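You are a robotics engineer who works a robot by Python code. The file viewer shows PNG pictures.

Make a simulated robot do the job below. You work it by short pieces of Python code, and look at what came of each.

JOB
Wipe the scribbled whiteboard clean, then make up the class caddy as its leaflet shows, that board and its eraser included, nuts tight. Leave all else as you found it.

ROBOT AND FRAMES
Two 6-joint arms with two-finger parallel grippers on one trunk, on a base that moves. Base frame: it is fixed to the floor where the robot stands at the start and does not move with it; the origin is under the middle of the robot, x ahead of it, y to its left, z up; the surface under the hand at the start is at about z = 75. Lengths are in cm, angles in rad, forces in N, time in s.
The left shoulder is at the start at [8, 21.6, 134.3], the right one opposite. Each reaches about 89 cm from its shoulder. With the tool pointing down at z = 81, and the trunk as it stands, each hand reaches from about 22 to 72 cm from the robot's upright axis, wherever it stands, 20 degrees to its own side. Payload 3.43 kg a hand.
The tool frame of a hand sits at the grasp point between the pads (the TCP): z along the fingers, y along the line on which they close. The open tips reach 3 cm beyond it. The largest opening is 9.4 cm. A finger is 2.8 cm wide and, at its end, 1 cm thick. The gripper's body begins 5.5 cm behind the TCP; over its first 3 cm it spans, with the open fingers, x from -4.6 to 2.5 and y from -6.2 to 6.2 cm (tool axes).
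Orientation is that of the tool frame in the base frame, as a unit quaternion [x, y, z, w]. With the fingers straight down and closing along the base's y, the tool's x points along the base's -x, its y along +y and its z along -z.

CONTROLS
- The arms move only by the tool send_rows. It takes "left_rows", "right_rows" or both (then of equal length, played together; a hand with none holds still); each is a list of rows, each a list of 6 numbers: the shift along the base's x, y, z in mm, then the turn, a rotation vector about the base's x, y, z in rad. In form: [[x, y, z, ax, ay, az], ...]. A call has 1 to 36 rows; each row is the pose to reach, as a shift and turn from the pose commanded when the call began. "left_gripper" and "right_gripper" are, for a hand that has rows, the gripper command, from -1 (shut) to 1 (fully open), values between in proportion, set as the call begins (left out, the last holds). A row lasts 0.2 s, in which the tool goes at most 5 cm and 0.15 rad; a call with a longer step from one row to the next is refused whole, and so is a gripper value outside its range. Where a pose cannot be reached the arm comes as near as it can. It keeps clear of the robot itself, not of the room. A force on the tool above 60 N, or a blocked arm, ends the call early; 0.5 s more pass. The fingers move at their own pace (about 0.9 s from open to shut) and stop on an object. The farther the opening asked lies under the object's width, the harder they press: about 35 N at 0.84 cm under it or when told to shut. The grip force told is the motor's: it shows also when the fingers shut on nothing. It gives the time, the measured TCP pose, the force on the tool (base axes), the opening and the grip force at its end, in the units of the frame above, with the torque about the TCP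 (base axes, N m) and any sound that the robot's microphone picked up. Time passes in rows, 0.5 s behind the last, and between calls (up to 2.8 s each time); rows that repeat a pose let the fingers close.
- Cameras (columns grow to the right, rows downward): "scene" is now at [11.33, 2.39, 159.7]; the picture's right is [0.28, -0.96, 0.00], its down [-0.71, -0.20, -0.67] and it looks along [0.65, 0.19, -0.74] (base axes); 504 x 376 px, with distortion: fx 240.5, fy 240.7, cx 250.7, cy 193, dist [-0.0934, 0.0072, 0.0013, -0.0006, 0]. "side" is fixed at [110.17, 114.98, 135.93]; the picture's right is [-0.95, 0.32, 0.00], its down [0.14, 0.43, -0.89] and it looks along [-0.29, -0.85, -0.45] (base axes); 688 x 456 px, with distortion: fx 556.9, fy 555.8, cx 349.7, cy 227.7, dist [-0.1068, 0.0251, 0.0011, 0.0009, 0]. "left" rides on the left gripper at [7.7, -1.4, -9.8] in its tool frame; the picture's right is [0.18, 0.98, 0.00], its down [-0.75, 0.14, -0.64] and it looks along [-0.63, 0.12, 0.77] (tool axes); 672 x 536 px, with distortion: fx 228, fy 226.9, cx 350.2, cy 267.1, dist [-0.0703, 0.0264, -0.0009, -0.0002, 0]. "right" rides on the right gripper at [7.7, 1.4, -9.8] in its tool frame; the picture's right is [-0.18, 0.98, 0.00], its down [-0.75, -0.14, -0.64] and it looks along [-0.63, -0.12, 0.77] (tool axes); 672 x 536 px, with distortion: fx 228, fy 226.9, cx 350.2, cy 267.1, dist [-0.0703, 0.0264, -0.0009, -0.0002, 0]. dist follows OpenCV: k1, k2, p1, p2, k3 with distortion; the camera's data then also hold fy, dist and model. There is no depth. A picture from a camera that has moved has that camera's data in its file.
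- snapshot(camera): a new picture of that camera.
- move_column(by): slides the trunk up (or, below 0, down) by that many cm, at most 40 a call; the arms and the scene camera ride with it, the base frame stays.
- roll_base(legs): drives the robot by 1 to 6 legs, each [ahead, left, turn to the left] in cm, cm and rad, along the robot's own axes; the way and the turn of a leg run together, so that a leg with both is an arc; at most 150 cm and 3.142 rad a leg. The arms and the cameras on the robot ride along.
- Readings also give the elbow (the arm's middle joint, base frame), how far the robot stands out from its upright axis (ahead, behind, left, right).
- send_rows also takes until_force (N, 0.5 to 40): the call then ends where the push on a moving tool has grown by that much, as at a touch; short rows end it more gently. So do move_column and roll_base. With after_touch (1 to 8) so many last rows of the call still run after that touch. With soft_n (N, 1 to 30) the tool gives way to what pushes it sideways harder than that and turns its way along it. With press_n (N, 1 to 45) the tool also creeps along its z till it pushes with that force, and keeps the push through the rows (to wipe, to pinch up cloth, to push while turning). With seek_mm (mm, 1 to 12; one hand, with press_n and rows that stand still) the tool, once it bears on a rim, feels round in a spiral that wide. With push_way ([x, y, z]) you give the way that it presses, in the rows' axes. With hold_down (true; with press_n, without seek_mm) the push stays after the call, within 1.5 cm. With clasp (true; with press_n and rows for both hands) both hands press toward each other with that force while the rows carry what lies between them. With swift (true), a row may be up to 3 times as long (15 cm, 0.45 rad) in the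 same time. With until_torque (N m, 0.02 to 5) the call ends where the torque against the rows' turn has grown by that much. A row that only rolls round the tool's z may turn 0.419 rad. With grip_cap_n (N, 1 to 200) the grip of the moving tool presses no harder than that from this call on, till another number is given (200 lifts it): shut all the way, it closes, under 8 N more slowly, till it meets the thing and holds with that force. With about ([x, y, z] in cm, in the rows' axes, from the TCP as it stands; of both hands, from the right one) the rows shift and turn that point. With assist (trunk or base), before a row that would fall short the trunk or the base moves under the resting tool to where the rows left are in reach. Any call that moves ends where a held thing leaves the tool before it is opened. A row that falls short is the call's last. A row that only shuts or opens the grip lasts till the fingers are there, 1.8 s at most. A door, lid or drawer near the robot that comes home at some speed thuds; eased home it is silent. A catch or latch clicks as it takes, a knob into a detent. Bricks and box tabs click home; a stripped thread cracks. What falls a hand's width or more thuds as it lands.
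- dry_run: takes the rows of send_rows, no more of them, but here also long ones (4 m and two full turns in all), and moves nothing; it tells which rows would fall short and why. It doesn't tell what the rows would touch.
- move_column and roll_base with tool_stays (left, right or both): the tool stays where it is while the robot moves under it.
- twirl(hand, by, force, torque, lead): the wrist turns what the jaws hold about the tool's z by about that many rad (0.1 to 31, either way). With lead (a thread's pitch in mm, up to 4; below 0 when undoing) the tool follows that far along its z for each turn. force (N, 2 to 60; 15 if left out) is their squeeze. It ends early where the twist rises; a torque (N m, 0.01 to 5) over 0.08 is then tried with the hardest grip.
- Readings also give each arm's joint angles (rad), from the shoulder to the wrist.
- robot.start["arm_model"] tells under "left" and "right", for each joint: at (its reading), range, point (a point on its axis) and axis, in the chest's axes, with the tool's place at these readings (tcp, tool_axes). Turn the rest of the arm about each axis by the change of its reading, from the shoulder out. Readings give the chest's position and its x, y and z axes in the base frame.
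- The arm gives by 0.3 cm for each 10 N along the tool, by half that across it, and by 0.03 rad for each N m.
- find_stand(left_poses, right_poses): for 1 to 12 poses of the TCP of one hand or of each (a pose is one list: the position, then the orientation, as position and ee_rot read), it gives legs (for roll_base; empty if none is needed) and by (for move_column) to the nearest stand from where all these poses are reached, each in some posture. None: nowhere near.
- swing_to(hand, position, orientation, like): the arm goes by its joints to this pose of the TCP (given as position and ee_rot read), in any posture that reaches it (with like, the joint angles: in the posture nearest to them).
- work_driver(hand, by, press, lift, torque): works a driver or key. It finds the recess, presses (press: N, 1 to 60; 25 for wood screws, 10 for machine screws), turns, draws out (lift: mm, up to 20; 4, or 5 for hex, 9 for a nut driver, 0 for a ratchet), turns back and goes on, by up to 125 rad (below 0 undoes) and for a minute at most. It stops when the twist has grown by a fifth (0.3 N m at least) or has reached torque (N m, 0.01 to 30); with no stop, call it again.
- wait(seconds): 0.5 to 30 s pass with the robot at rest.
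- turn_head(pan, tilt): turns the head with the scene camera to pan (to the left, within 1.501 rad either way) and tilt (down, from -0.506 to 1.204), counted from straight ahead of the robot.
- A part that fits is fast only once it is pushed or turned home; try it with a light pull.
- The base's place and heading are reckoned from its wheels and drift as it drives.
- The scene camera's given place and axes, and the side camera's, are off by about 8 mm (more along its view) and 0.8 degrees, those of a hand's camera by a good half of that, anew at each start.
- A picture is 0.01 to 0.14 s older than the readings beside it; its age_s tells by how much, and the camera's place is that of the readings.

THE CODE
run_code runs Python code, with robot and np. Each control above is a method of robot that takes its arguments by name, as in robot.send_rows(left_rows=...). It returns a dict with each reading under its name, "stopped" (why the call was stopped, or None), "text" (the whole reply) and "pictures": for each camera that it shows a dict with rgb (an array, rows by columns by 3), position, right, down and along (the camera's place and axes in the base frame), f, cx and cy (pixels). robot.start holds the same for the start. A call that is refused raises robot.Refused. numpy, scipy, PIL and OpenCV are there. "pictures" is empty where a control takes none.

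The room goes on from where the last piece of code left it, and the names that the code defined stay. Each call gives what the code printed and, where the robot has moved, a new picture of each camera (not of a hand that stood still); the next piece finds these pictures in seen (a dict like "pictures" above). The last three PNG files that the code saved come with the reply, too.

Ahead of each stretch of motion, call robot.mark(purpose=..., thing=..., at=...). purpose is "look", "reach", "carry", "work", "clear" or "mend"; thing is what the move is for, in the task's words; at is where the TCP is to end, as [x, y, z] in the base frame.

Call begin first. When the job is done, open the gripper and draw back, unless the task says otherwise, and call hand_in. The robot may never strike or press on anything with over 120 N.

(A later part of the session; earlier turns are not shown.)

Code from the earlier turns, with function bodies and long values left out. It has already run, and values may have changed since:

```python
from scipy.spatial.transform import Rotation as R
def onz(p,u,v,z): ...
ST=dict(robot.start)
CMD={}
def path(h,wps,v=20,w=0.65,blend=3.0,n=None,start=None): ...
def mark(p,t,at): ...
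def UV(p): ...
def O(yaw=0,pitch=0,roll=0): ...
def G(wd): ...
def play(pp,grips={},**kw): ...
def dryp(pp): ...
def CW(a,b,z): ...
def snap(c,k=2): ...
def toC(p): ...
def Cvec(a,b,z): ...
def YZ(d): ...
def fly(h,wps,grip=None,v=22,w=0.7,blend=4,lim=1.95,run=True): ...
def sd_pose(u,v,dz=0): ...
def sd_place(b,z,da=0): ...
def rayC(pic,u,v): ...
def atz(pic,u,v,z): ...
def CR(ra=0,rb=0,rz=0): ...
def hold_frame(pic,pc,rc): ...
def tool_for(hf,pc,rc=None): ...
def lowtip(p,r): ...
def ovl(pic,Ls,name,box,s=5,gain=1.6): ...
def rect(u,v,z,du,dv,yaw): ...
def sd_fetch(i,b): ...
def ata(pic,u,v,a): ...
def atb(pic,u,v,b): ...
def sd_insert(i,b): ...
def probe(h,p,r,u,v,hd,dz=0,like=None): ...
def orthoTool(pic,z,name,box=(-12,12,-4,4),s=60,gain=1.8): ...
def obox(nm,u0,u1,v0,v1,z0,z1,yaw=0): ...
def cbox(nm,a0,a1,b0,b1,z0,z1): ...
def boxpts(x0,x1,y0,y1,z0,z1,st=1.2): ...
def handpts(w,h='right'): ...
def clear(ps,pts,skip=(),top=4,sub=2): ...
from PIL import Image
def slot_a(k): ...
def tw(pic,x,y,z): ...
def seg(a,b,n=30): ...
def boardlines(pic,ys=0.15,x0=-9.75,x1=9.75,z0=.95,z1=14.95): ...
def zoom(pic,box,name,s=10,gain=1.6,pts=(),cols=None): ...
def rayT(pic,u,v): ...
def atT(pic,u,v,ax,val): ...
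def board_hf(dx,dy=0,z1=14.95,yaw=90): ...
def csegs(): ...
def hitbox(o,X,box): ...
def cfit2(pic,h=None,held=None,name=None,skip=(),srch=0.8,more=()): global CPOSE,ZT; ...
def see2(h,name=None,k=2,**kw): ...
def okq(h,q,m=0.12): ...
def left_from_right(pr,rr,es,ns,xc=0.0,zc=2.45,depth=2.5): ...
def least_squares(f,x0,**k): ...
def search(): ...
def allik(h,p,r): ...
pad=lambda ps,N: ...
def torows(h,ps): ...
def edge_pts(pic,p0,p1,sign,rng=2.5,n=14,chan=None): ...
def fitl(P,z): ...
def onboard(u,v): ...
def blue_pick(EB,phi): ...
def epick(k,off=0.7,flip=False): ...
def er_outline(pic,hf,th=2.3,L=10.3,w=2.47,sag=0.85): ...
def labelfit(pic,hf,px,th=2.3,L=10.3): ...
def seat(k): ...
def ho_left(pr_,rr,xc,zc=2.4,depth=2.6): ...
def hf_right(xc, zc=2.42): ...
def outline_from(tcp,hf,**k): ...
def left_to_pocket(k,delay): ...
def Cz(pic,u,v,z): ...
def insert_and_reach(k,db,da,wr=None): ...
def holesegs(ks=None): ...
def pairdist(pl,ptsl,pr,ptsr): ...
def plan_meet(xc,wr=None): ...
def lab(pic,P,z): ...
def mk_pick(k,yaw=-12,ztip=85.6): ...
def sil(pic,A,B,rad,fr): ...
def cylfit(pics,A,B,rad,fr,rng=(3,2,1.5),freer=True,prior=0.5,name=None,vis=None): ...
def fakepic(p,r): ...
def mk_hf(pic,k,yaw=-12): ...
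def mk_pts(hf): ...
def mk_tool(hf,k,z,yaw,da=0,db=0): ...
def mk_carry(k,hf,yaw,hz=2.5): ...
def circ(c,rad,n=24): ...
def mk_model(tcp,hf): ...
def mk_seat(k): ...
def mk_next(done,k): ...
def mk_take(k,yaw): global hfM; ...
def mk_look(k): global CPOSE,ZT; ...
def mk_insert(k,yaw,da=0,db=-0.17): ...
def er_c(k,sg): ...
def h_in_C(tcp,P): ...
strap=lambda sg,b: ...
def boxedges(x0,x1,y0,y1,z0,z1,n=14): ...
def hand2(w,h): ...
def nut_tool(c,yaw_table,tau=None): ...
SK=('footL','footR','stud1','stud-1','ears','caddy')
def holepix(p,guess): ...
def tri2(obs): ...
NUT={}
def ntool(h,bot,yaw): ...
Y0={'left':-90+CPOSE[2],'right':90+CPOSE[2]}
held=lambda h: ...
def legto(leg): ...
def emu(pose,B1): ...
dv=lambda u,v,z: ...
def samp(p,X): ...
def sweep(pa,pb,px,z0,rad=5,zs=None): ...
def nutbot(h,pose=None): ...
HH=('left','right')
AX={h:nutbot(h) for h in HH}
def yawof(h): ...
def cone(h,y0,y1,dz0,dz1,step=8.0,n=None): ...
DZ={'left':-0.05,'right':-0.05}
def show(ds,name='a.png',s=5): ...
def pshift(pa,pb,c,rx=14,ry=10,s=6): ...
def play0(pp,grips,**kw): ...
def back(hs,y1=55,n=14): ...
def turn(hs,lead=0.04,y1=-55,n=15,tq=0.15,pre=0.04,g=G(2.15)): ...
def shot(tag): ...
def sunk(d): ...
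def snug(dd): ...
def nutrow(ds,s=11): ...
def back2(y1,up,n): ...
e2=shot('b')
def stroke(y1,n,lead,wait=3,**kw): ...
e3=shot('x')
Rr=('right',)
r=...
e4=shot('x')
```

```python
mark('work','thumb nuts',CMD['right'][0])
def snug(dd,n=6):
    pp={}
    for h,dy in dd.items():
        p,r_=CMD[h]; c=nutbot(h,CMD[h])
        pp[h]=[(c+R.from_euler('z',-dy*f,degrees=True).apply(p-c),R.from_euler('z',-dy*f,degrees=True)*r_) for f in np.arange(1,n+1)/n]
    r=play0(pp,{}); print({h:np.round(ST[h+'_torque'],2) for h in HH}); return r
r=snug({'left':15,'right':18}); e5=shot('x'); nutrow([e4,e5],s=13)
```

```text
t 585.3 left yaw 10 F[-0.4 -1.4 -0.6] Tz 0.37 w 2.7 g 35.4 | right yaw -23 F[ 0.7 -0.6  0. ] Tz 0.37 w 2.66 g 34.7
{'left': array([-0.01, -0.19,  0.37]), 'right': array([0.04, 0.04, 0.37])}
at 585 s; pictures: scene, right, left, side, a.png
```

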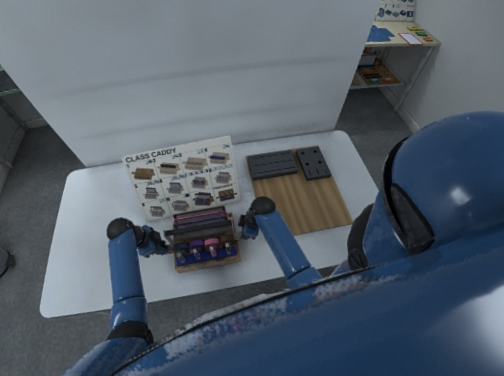

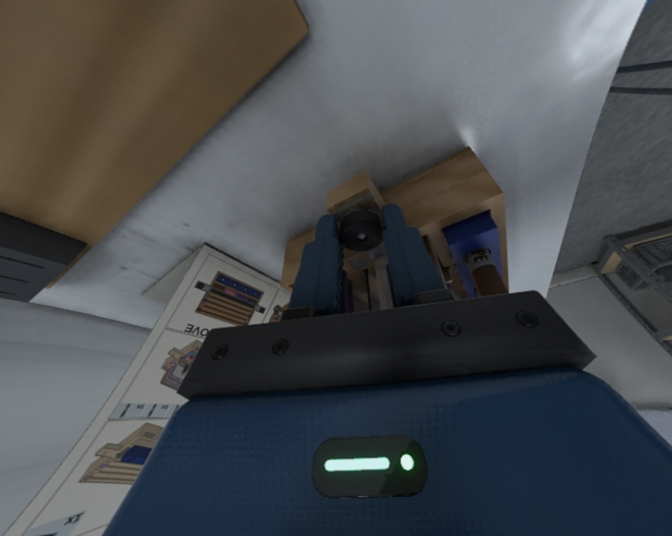

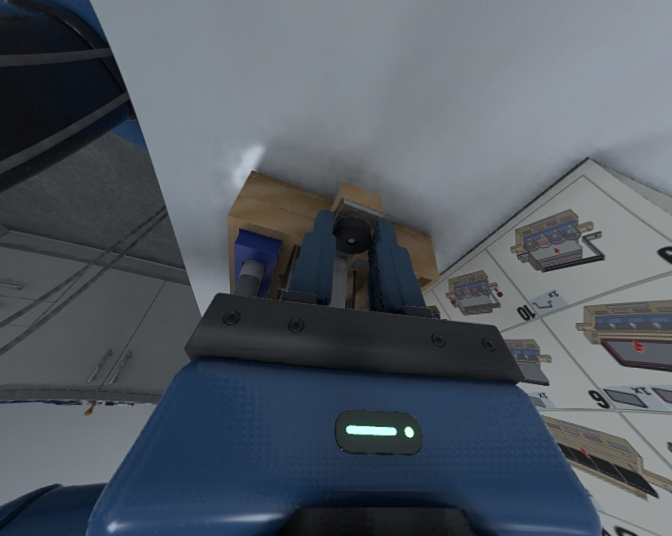

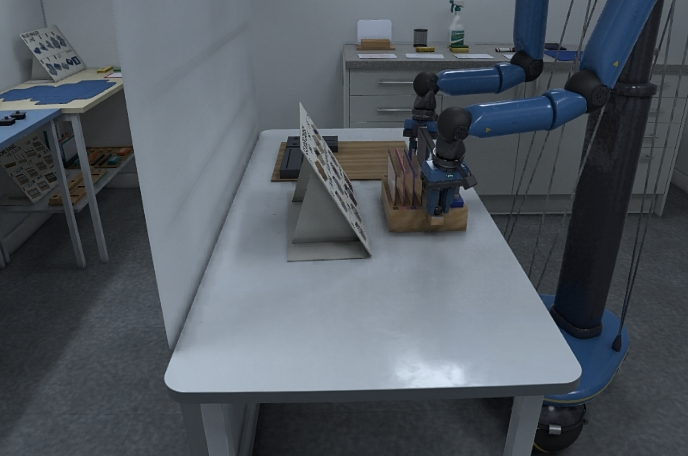

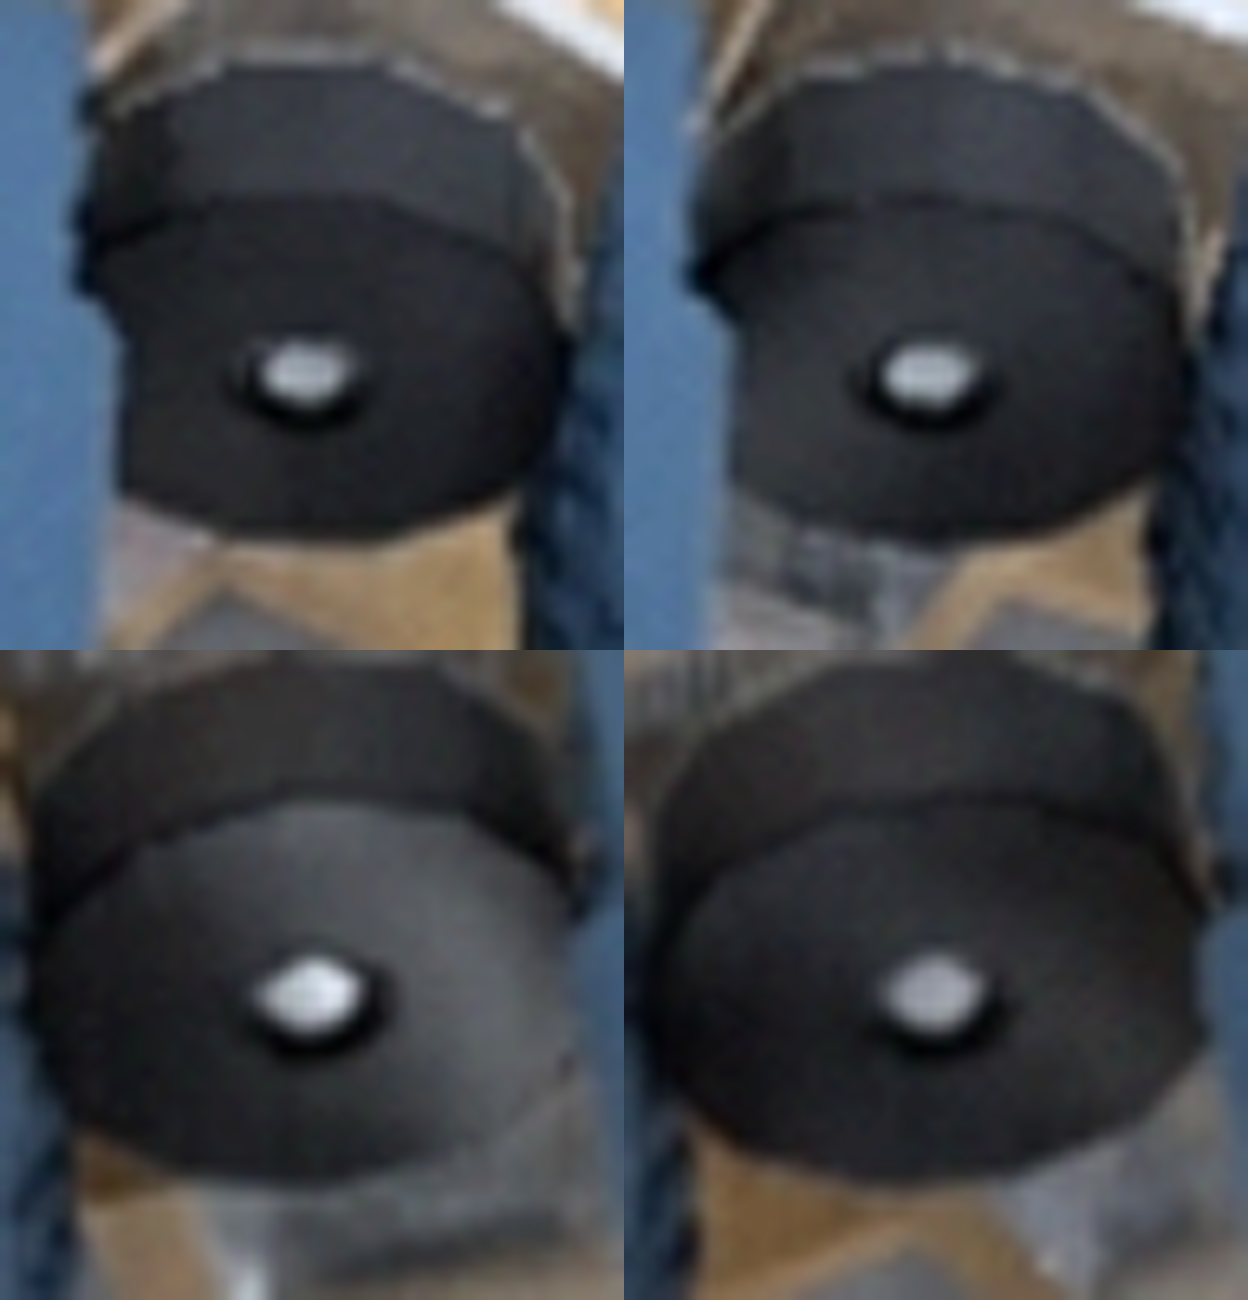

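```python
r=snug({'right':17}); e6=shot('x'); nutrow([e5,e6],s=13)
```

```text
t 586.7 left yaw 10 F[ 0.8 -0.8  0.1] Tz 0.09 w 2.7 g 35.2 | right yaw -40 F[-2.7  0.1  0. ] Tz 0.46 w 2.57 g 34.9
{'left': array([0.07, 0.36, 0.09]), 'right': array([-0.07,  0.01,  0.46])}
at 587 s; pictures: scene, right, side, a.png
```

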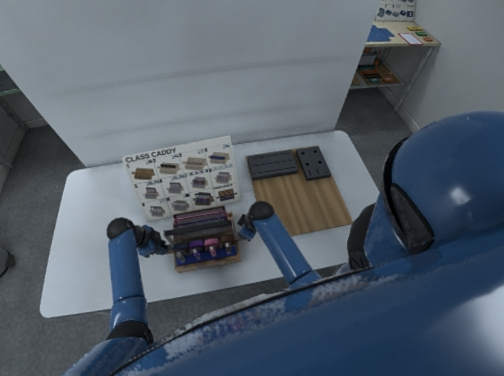

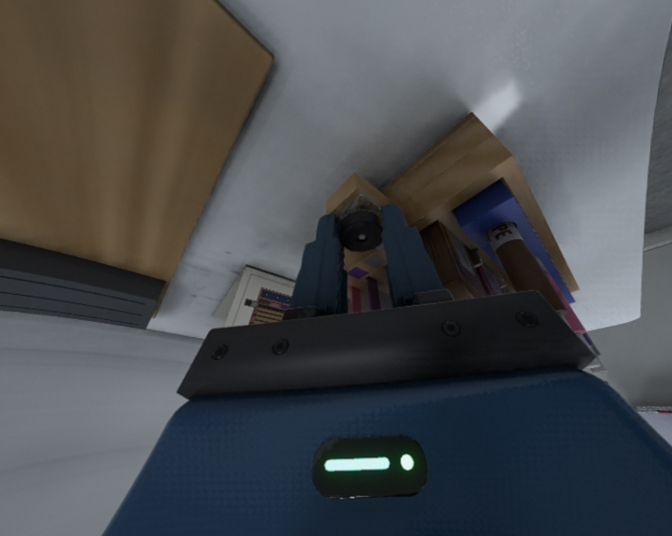

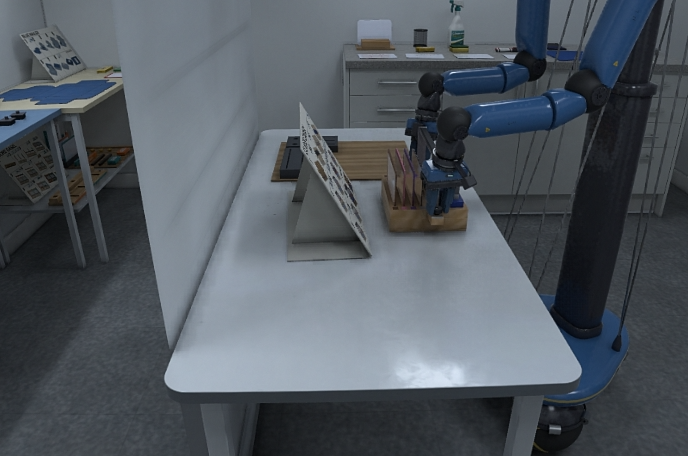

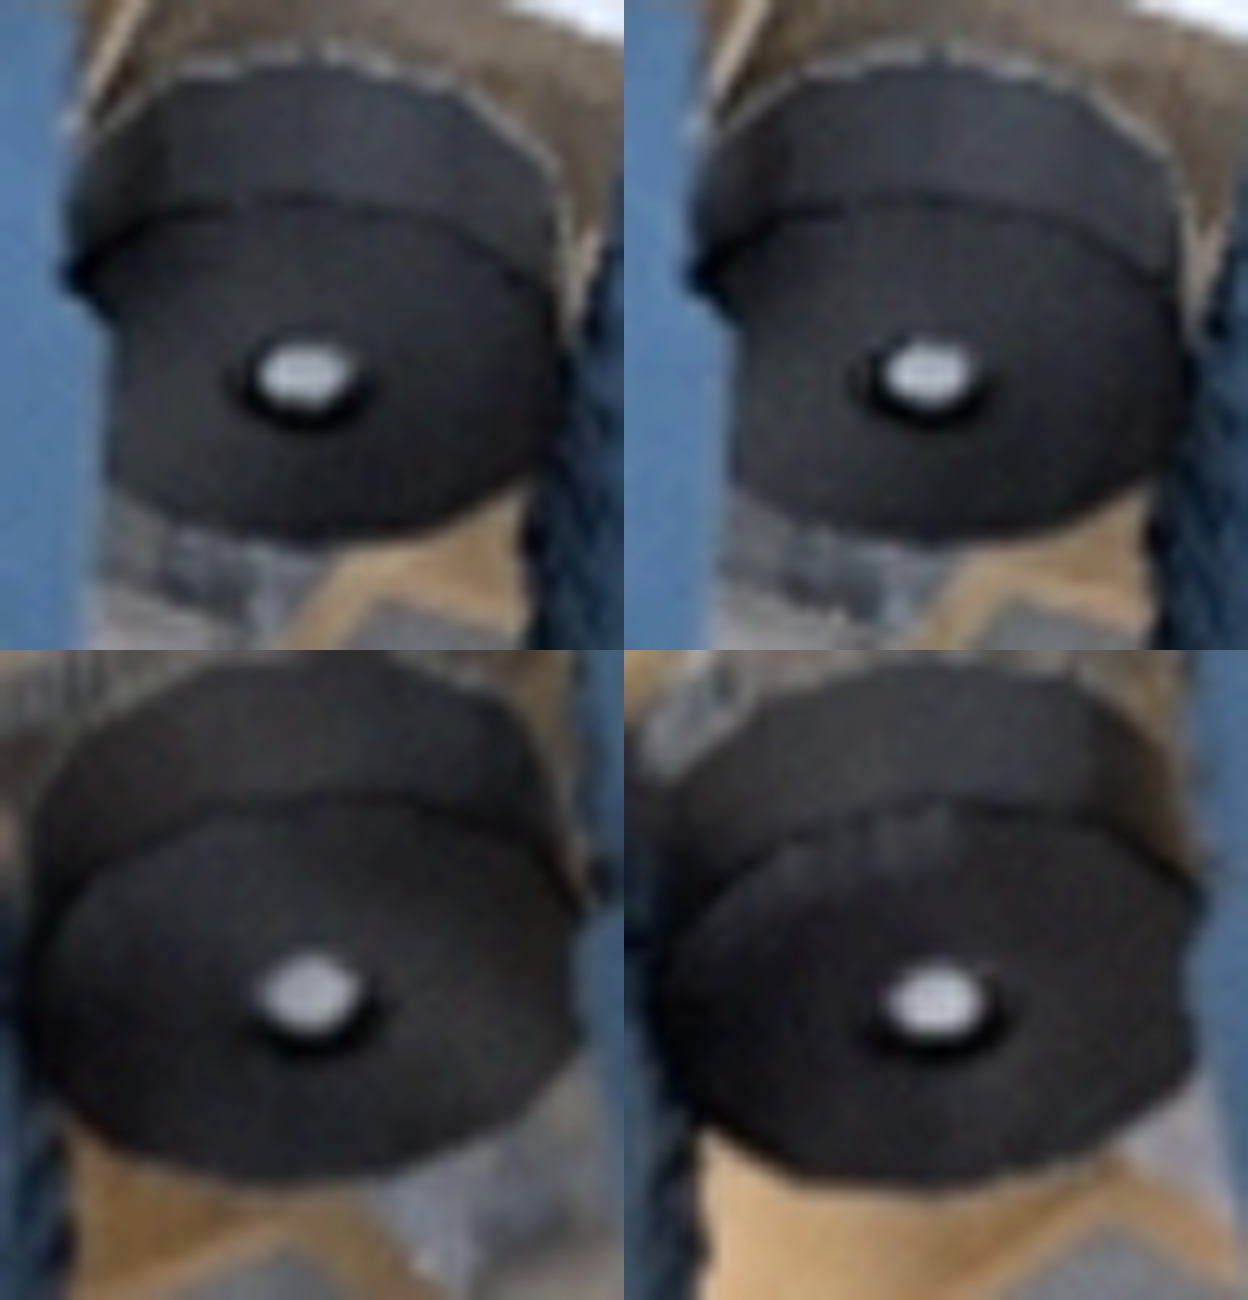

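```python
pp={}
for h,s in(('left',1),('right',-1)):
    p,r_=CMD[h]
    pp[h]=[CMD[h]]+path(h,[(p+Cvec(0,s*0.8,3),r_),(p+Cvec(-1,s*5,7),r_),(CW(-1,s*27,10.5),O(Y0[h],25))],v=12,blend=2)
N=max(len(x) for x in pp.values()); pp={h:pad(x,N) for h,x in pp.items()}
cs=[clear(pp[h],hand2(4.0,h),skip=SK) for h in HH]
if dryp(pp) and min(cs)>0.3:
    mark('clear','class caddy',pp['left'][-1][0])
    r=play(pp,{h:G(4.0) for h in HH})
    F={c:snap(c) for c in('left','right','scene','side')}
    Image.fromarray(np.hstack([zoom(F['left'],(200,120,500,330),None,s=3,gain=1.7),zoom(F['right'],(200,120,500,330),None,s=3,gain=1.7)])).save('a.png')
    zoom(F['side'],(350,100,510,250),'b.png',s=7,gain=1.5)
    zoom(F['scene'],(110,130,280,290),'c.png',s=7,gain=1.5)
```

```text
clear [('strapL', (1.27, 0)), ('bar', (1.56, 0)), ('div', (2.16, 0)), ('p_blue', (2.24, 0))]
clear [('strapR', (1.22, 0)), ('p_brown', (1.58, 0)), ('div', (1.65, 0)), ('bar', (2.0, 0))]
dry 13 every row is in reach
left t 590.2 uvz [44.74 32.88 91.25] F [ 0.5  0.5 -0.8] T [-0.    0.01 -0.04] w 3.99 g 0.0 q [ 0.22  0.27  0.    1.37  0.39 -1.84 -2.  ] chest z 145.53 stop None
right t 590.2 uvz [ 43.38 -21.28  91.56] F [ 1.   0.8 -0.8] T [ 0.01  0.01 -0.01] w 3.99 g 0.0 q [ 0.59 -0.23  0.    1.94  0.44 -1.82 -1.78] chest z 145.53 stop None
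at 590 s; pictures: scene, right, left, side, a.png, b.png, c.png
```

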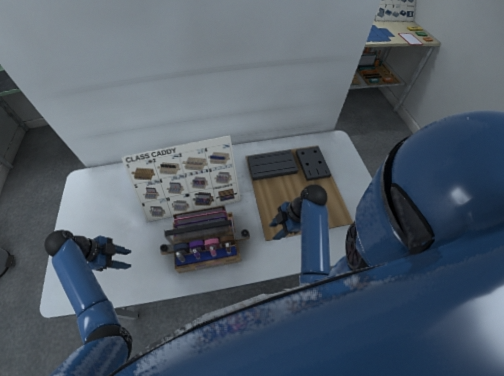

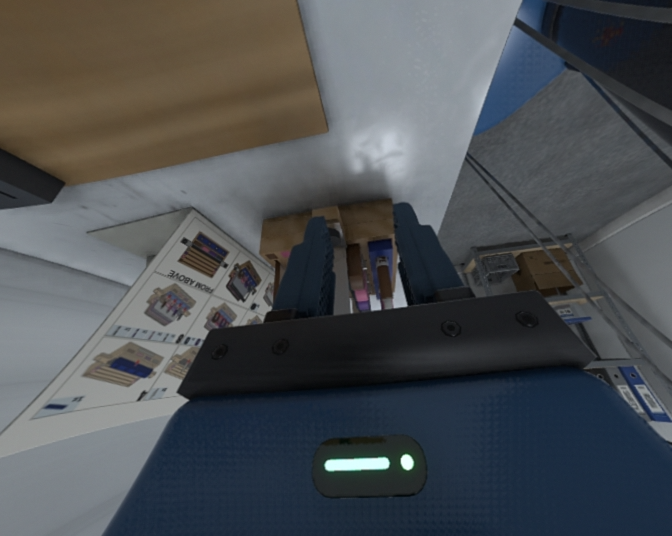

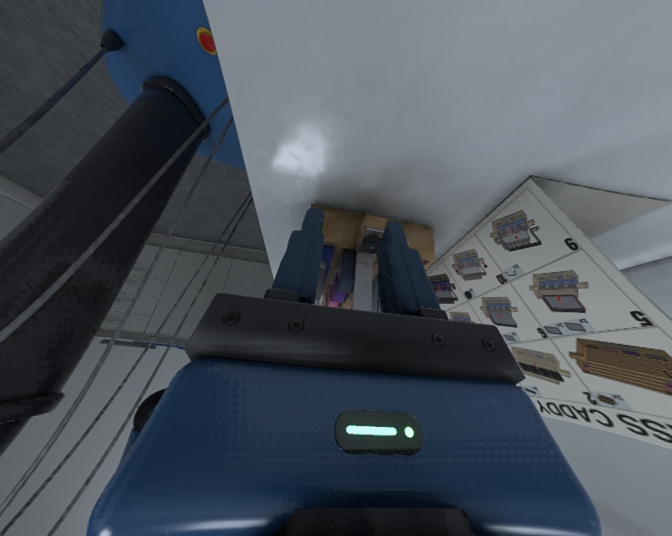

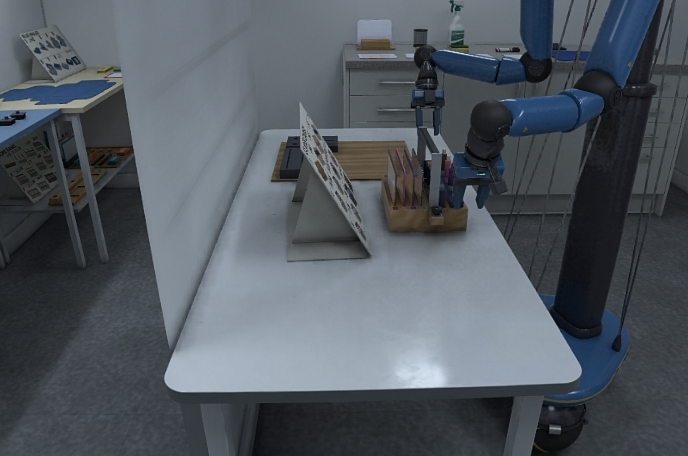

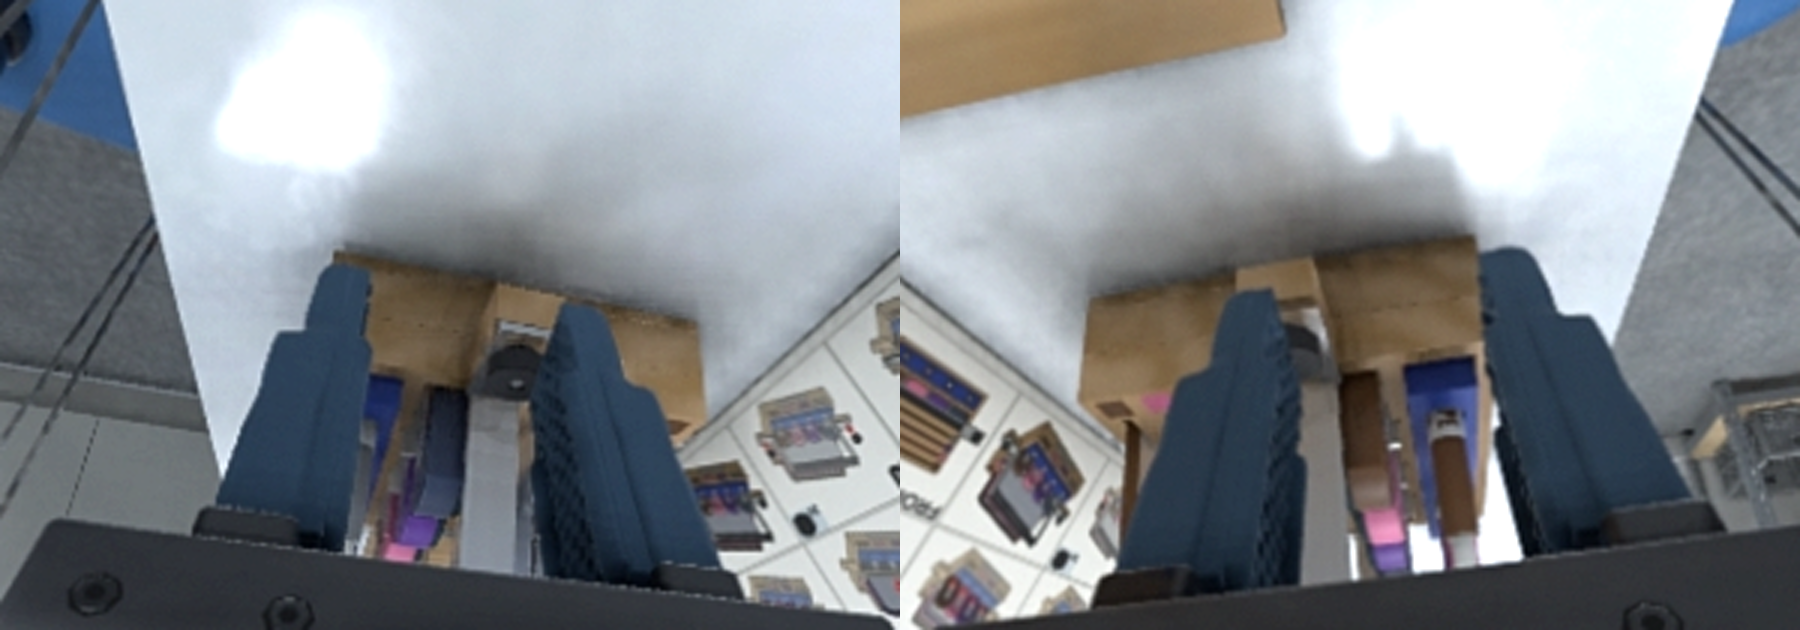

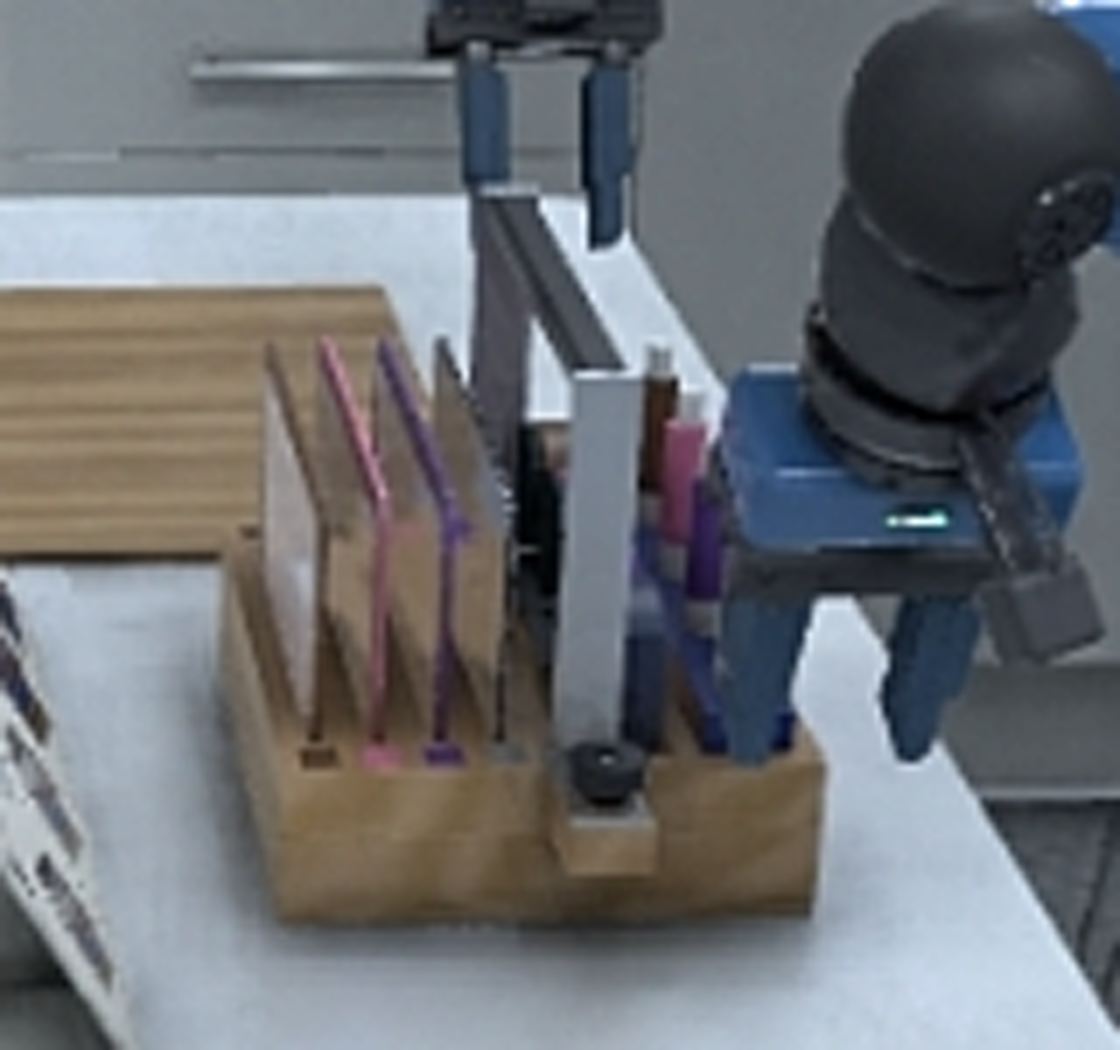

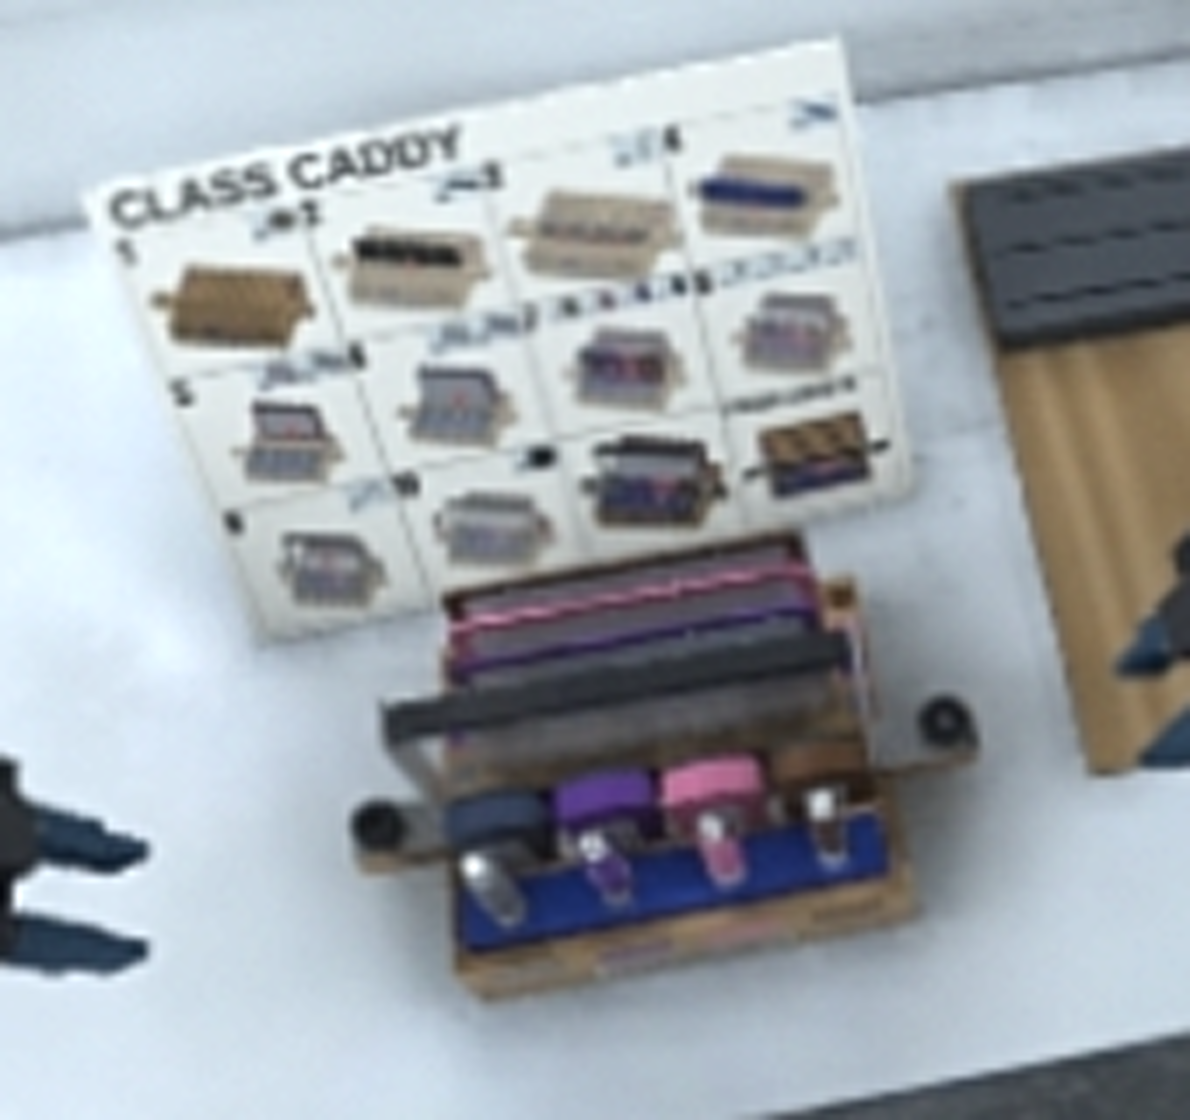

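```python
pp={h:path(h,[(CMD[h][0]+Cvec(-1,s*8,1.5),O(Y0[h],18))],v=12) for h,s in(('left',1),('right',-1))}
N=max(len(x) for x in pp.values()); pp={h:pad(x,N) for h,x in pp.items()}
cs=[clear(pp[h],hand2(9.4,h)) for h in HH]
if dryp(pp) and min(cs)>2:
    mark('clear','class caddy',pp['left'][-1][0])
    r=play(pp,{h:1 for h in HH})
F={c:snap(c) for c in('scene','side')}
s0=robot.start['pictures']['side']
Image.fromarray(np.hstack([zoom(s0,(220,90,560,330),None,s=3,gain=1.4),zoom(F['side'],(220,90,560,330),None,s=3,gain=1.4)])).save('a.png')
zoom(F['scene'],(40,120,380,320),'c.png',s=4,gain=1.4)
```

```text
clear [('footL', (11.41, 0)), ('stud1', (11.5, 0)), ('ears', (11.6, 0)), ('table', (13.09, 0))]
clear [('stud-1', (11.32, 0)), ('footR', (11.4, 0)), ('ears', (11.49, 0)), ('tray', (12.51, 0))]
dry 6 every row is in reach
left t 591.8 uvz [44.06 40.86 92.74] F [ 0.3 -0.5  0.1] T [-0.03  0.01 -0.01] w 9.41 g 0.1 q [ 0.33  0.35  0.    1.33  0.26 -1.86 -2.15] chest z 145.53 stop None
right t 591.8 uvz [ 42.28 -29.17  92.98] F [ 0.2 -0.3 -0.9] T [ 0.04 -0.01  0.01] w 9.37 g 0.1 q [ 0.79 -0.19  0.    1.98  0.29 -1.93 -1.97] chest z 145.53 stop None
at 592 s; pictures: scene, right, left, side, c.png
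```

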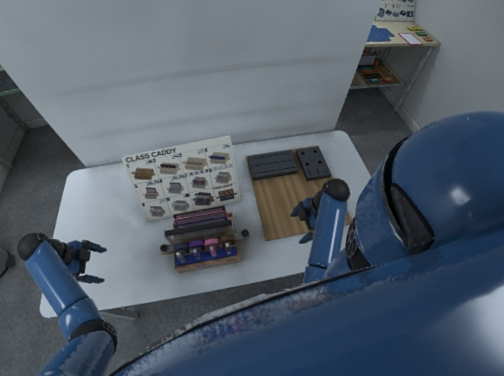

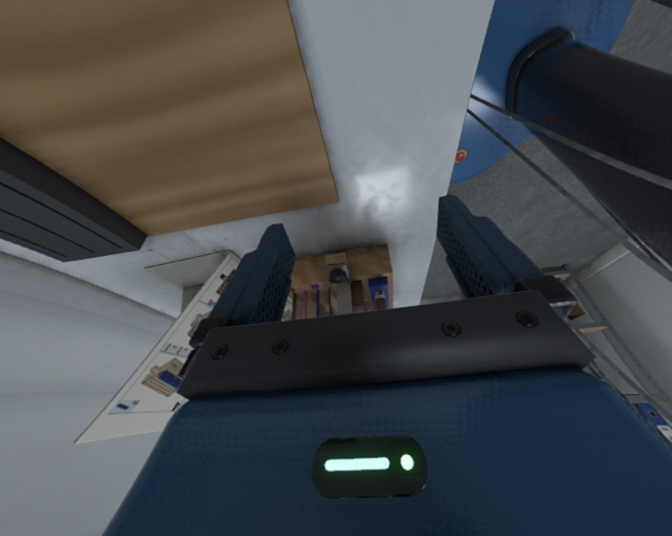

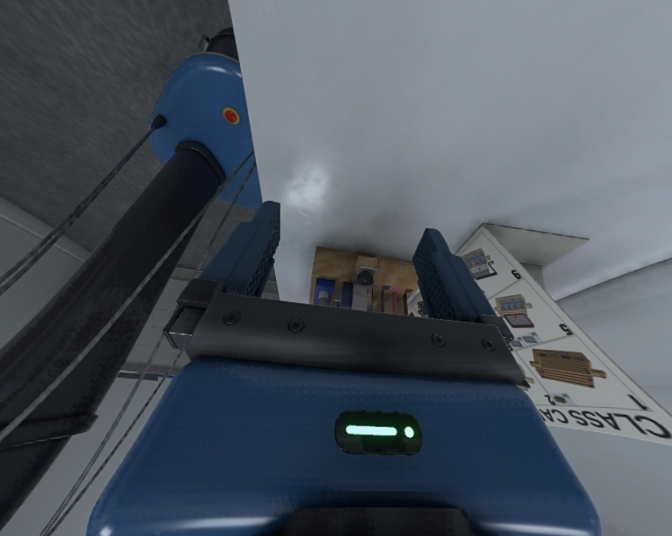

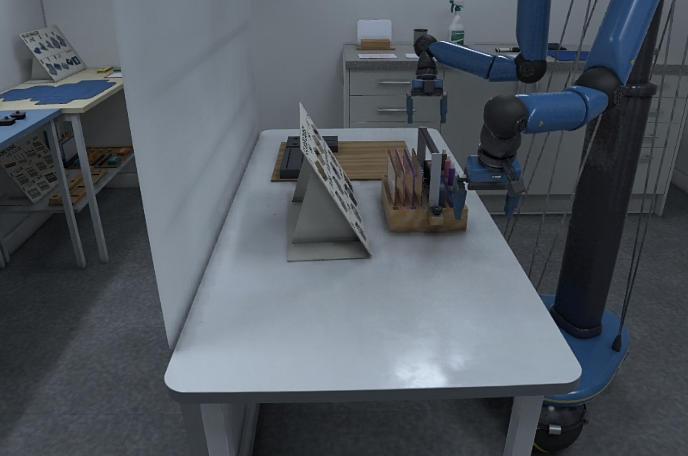

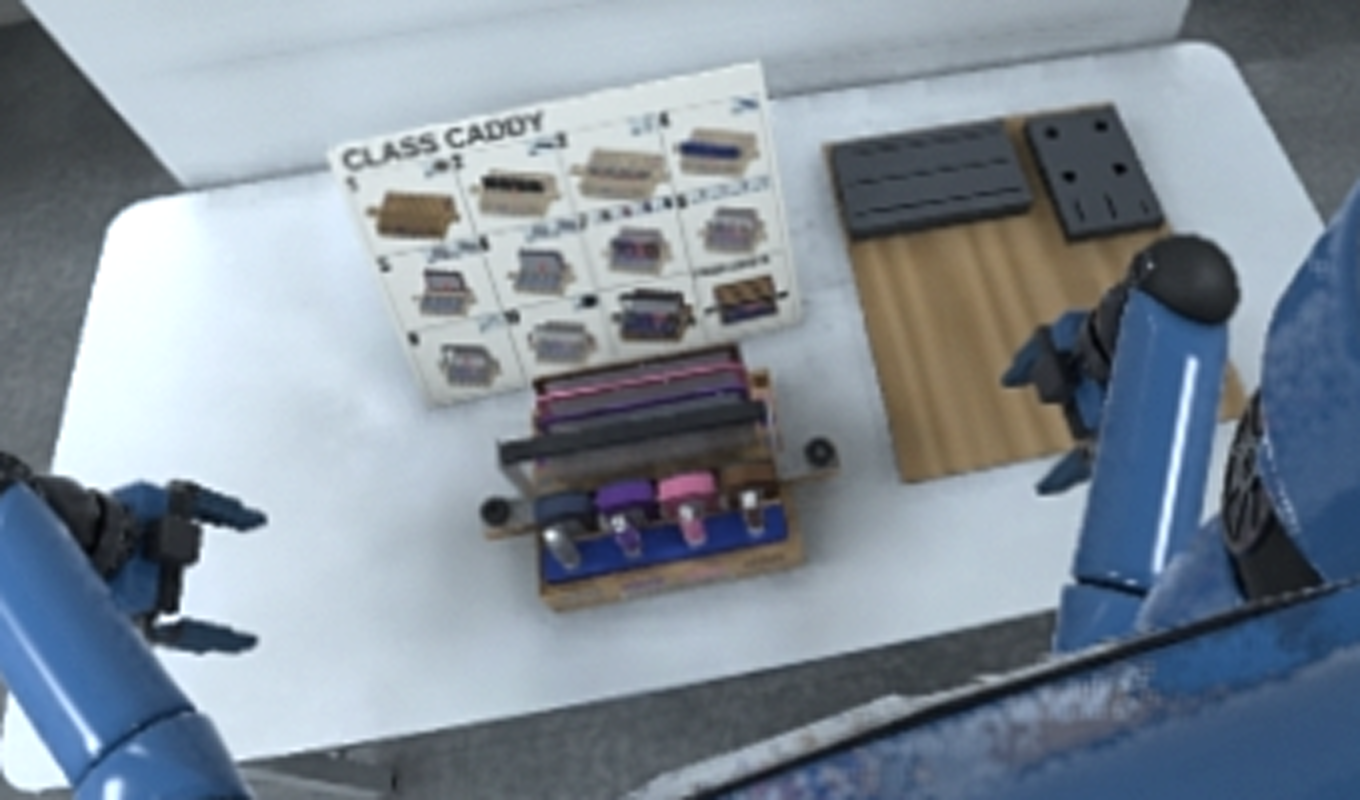

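```python
Image.fromarray(np.hstack([zoom(s0,(240,90,500,290),None,s=3,gain=1.4),zoom(F['side'],(240,90,500,290),None,s=3,gain=1.4)])).save('final_cmp.png')
```

```text
at 592 s; pictures: final_cmp.png
```

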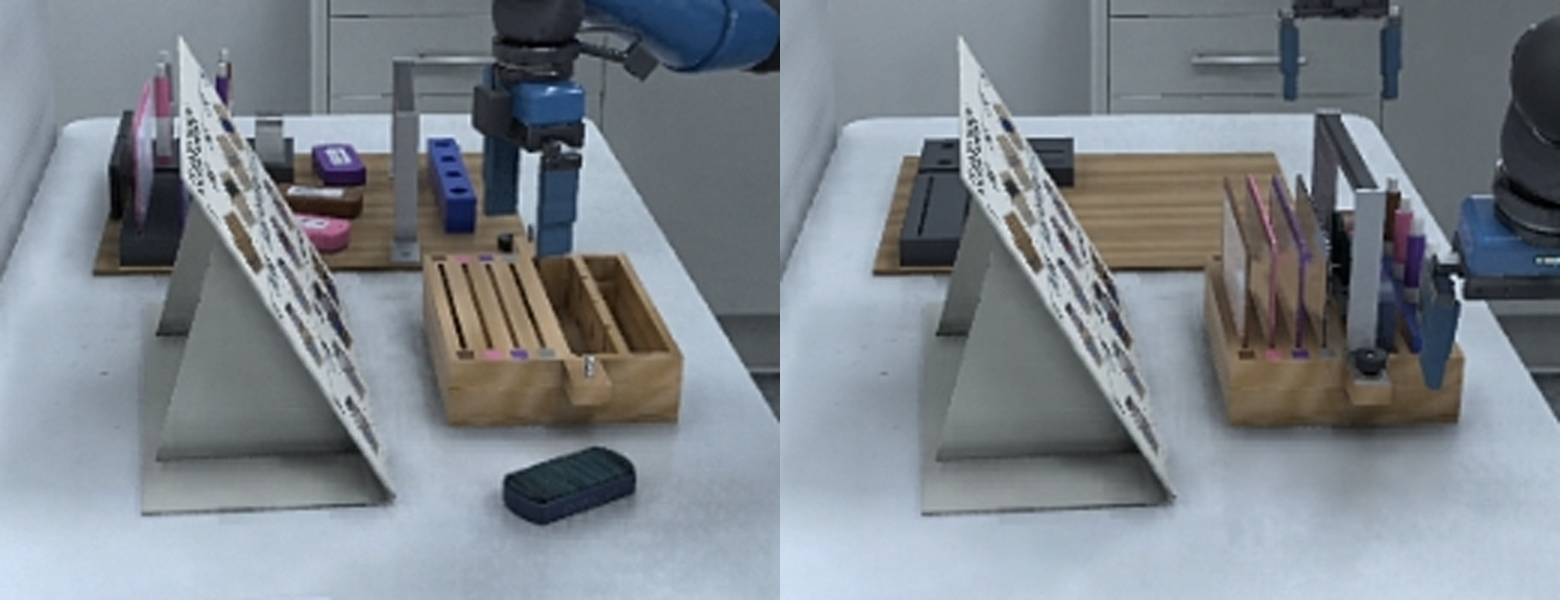

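Request:
hand_in()

```text
Handed in.
```

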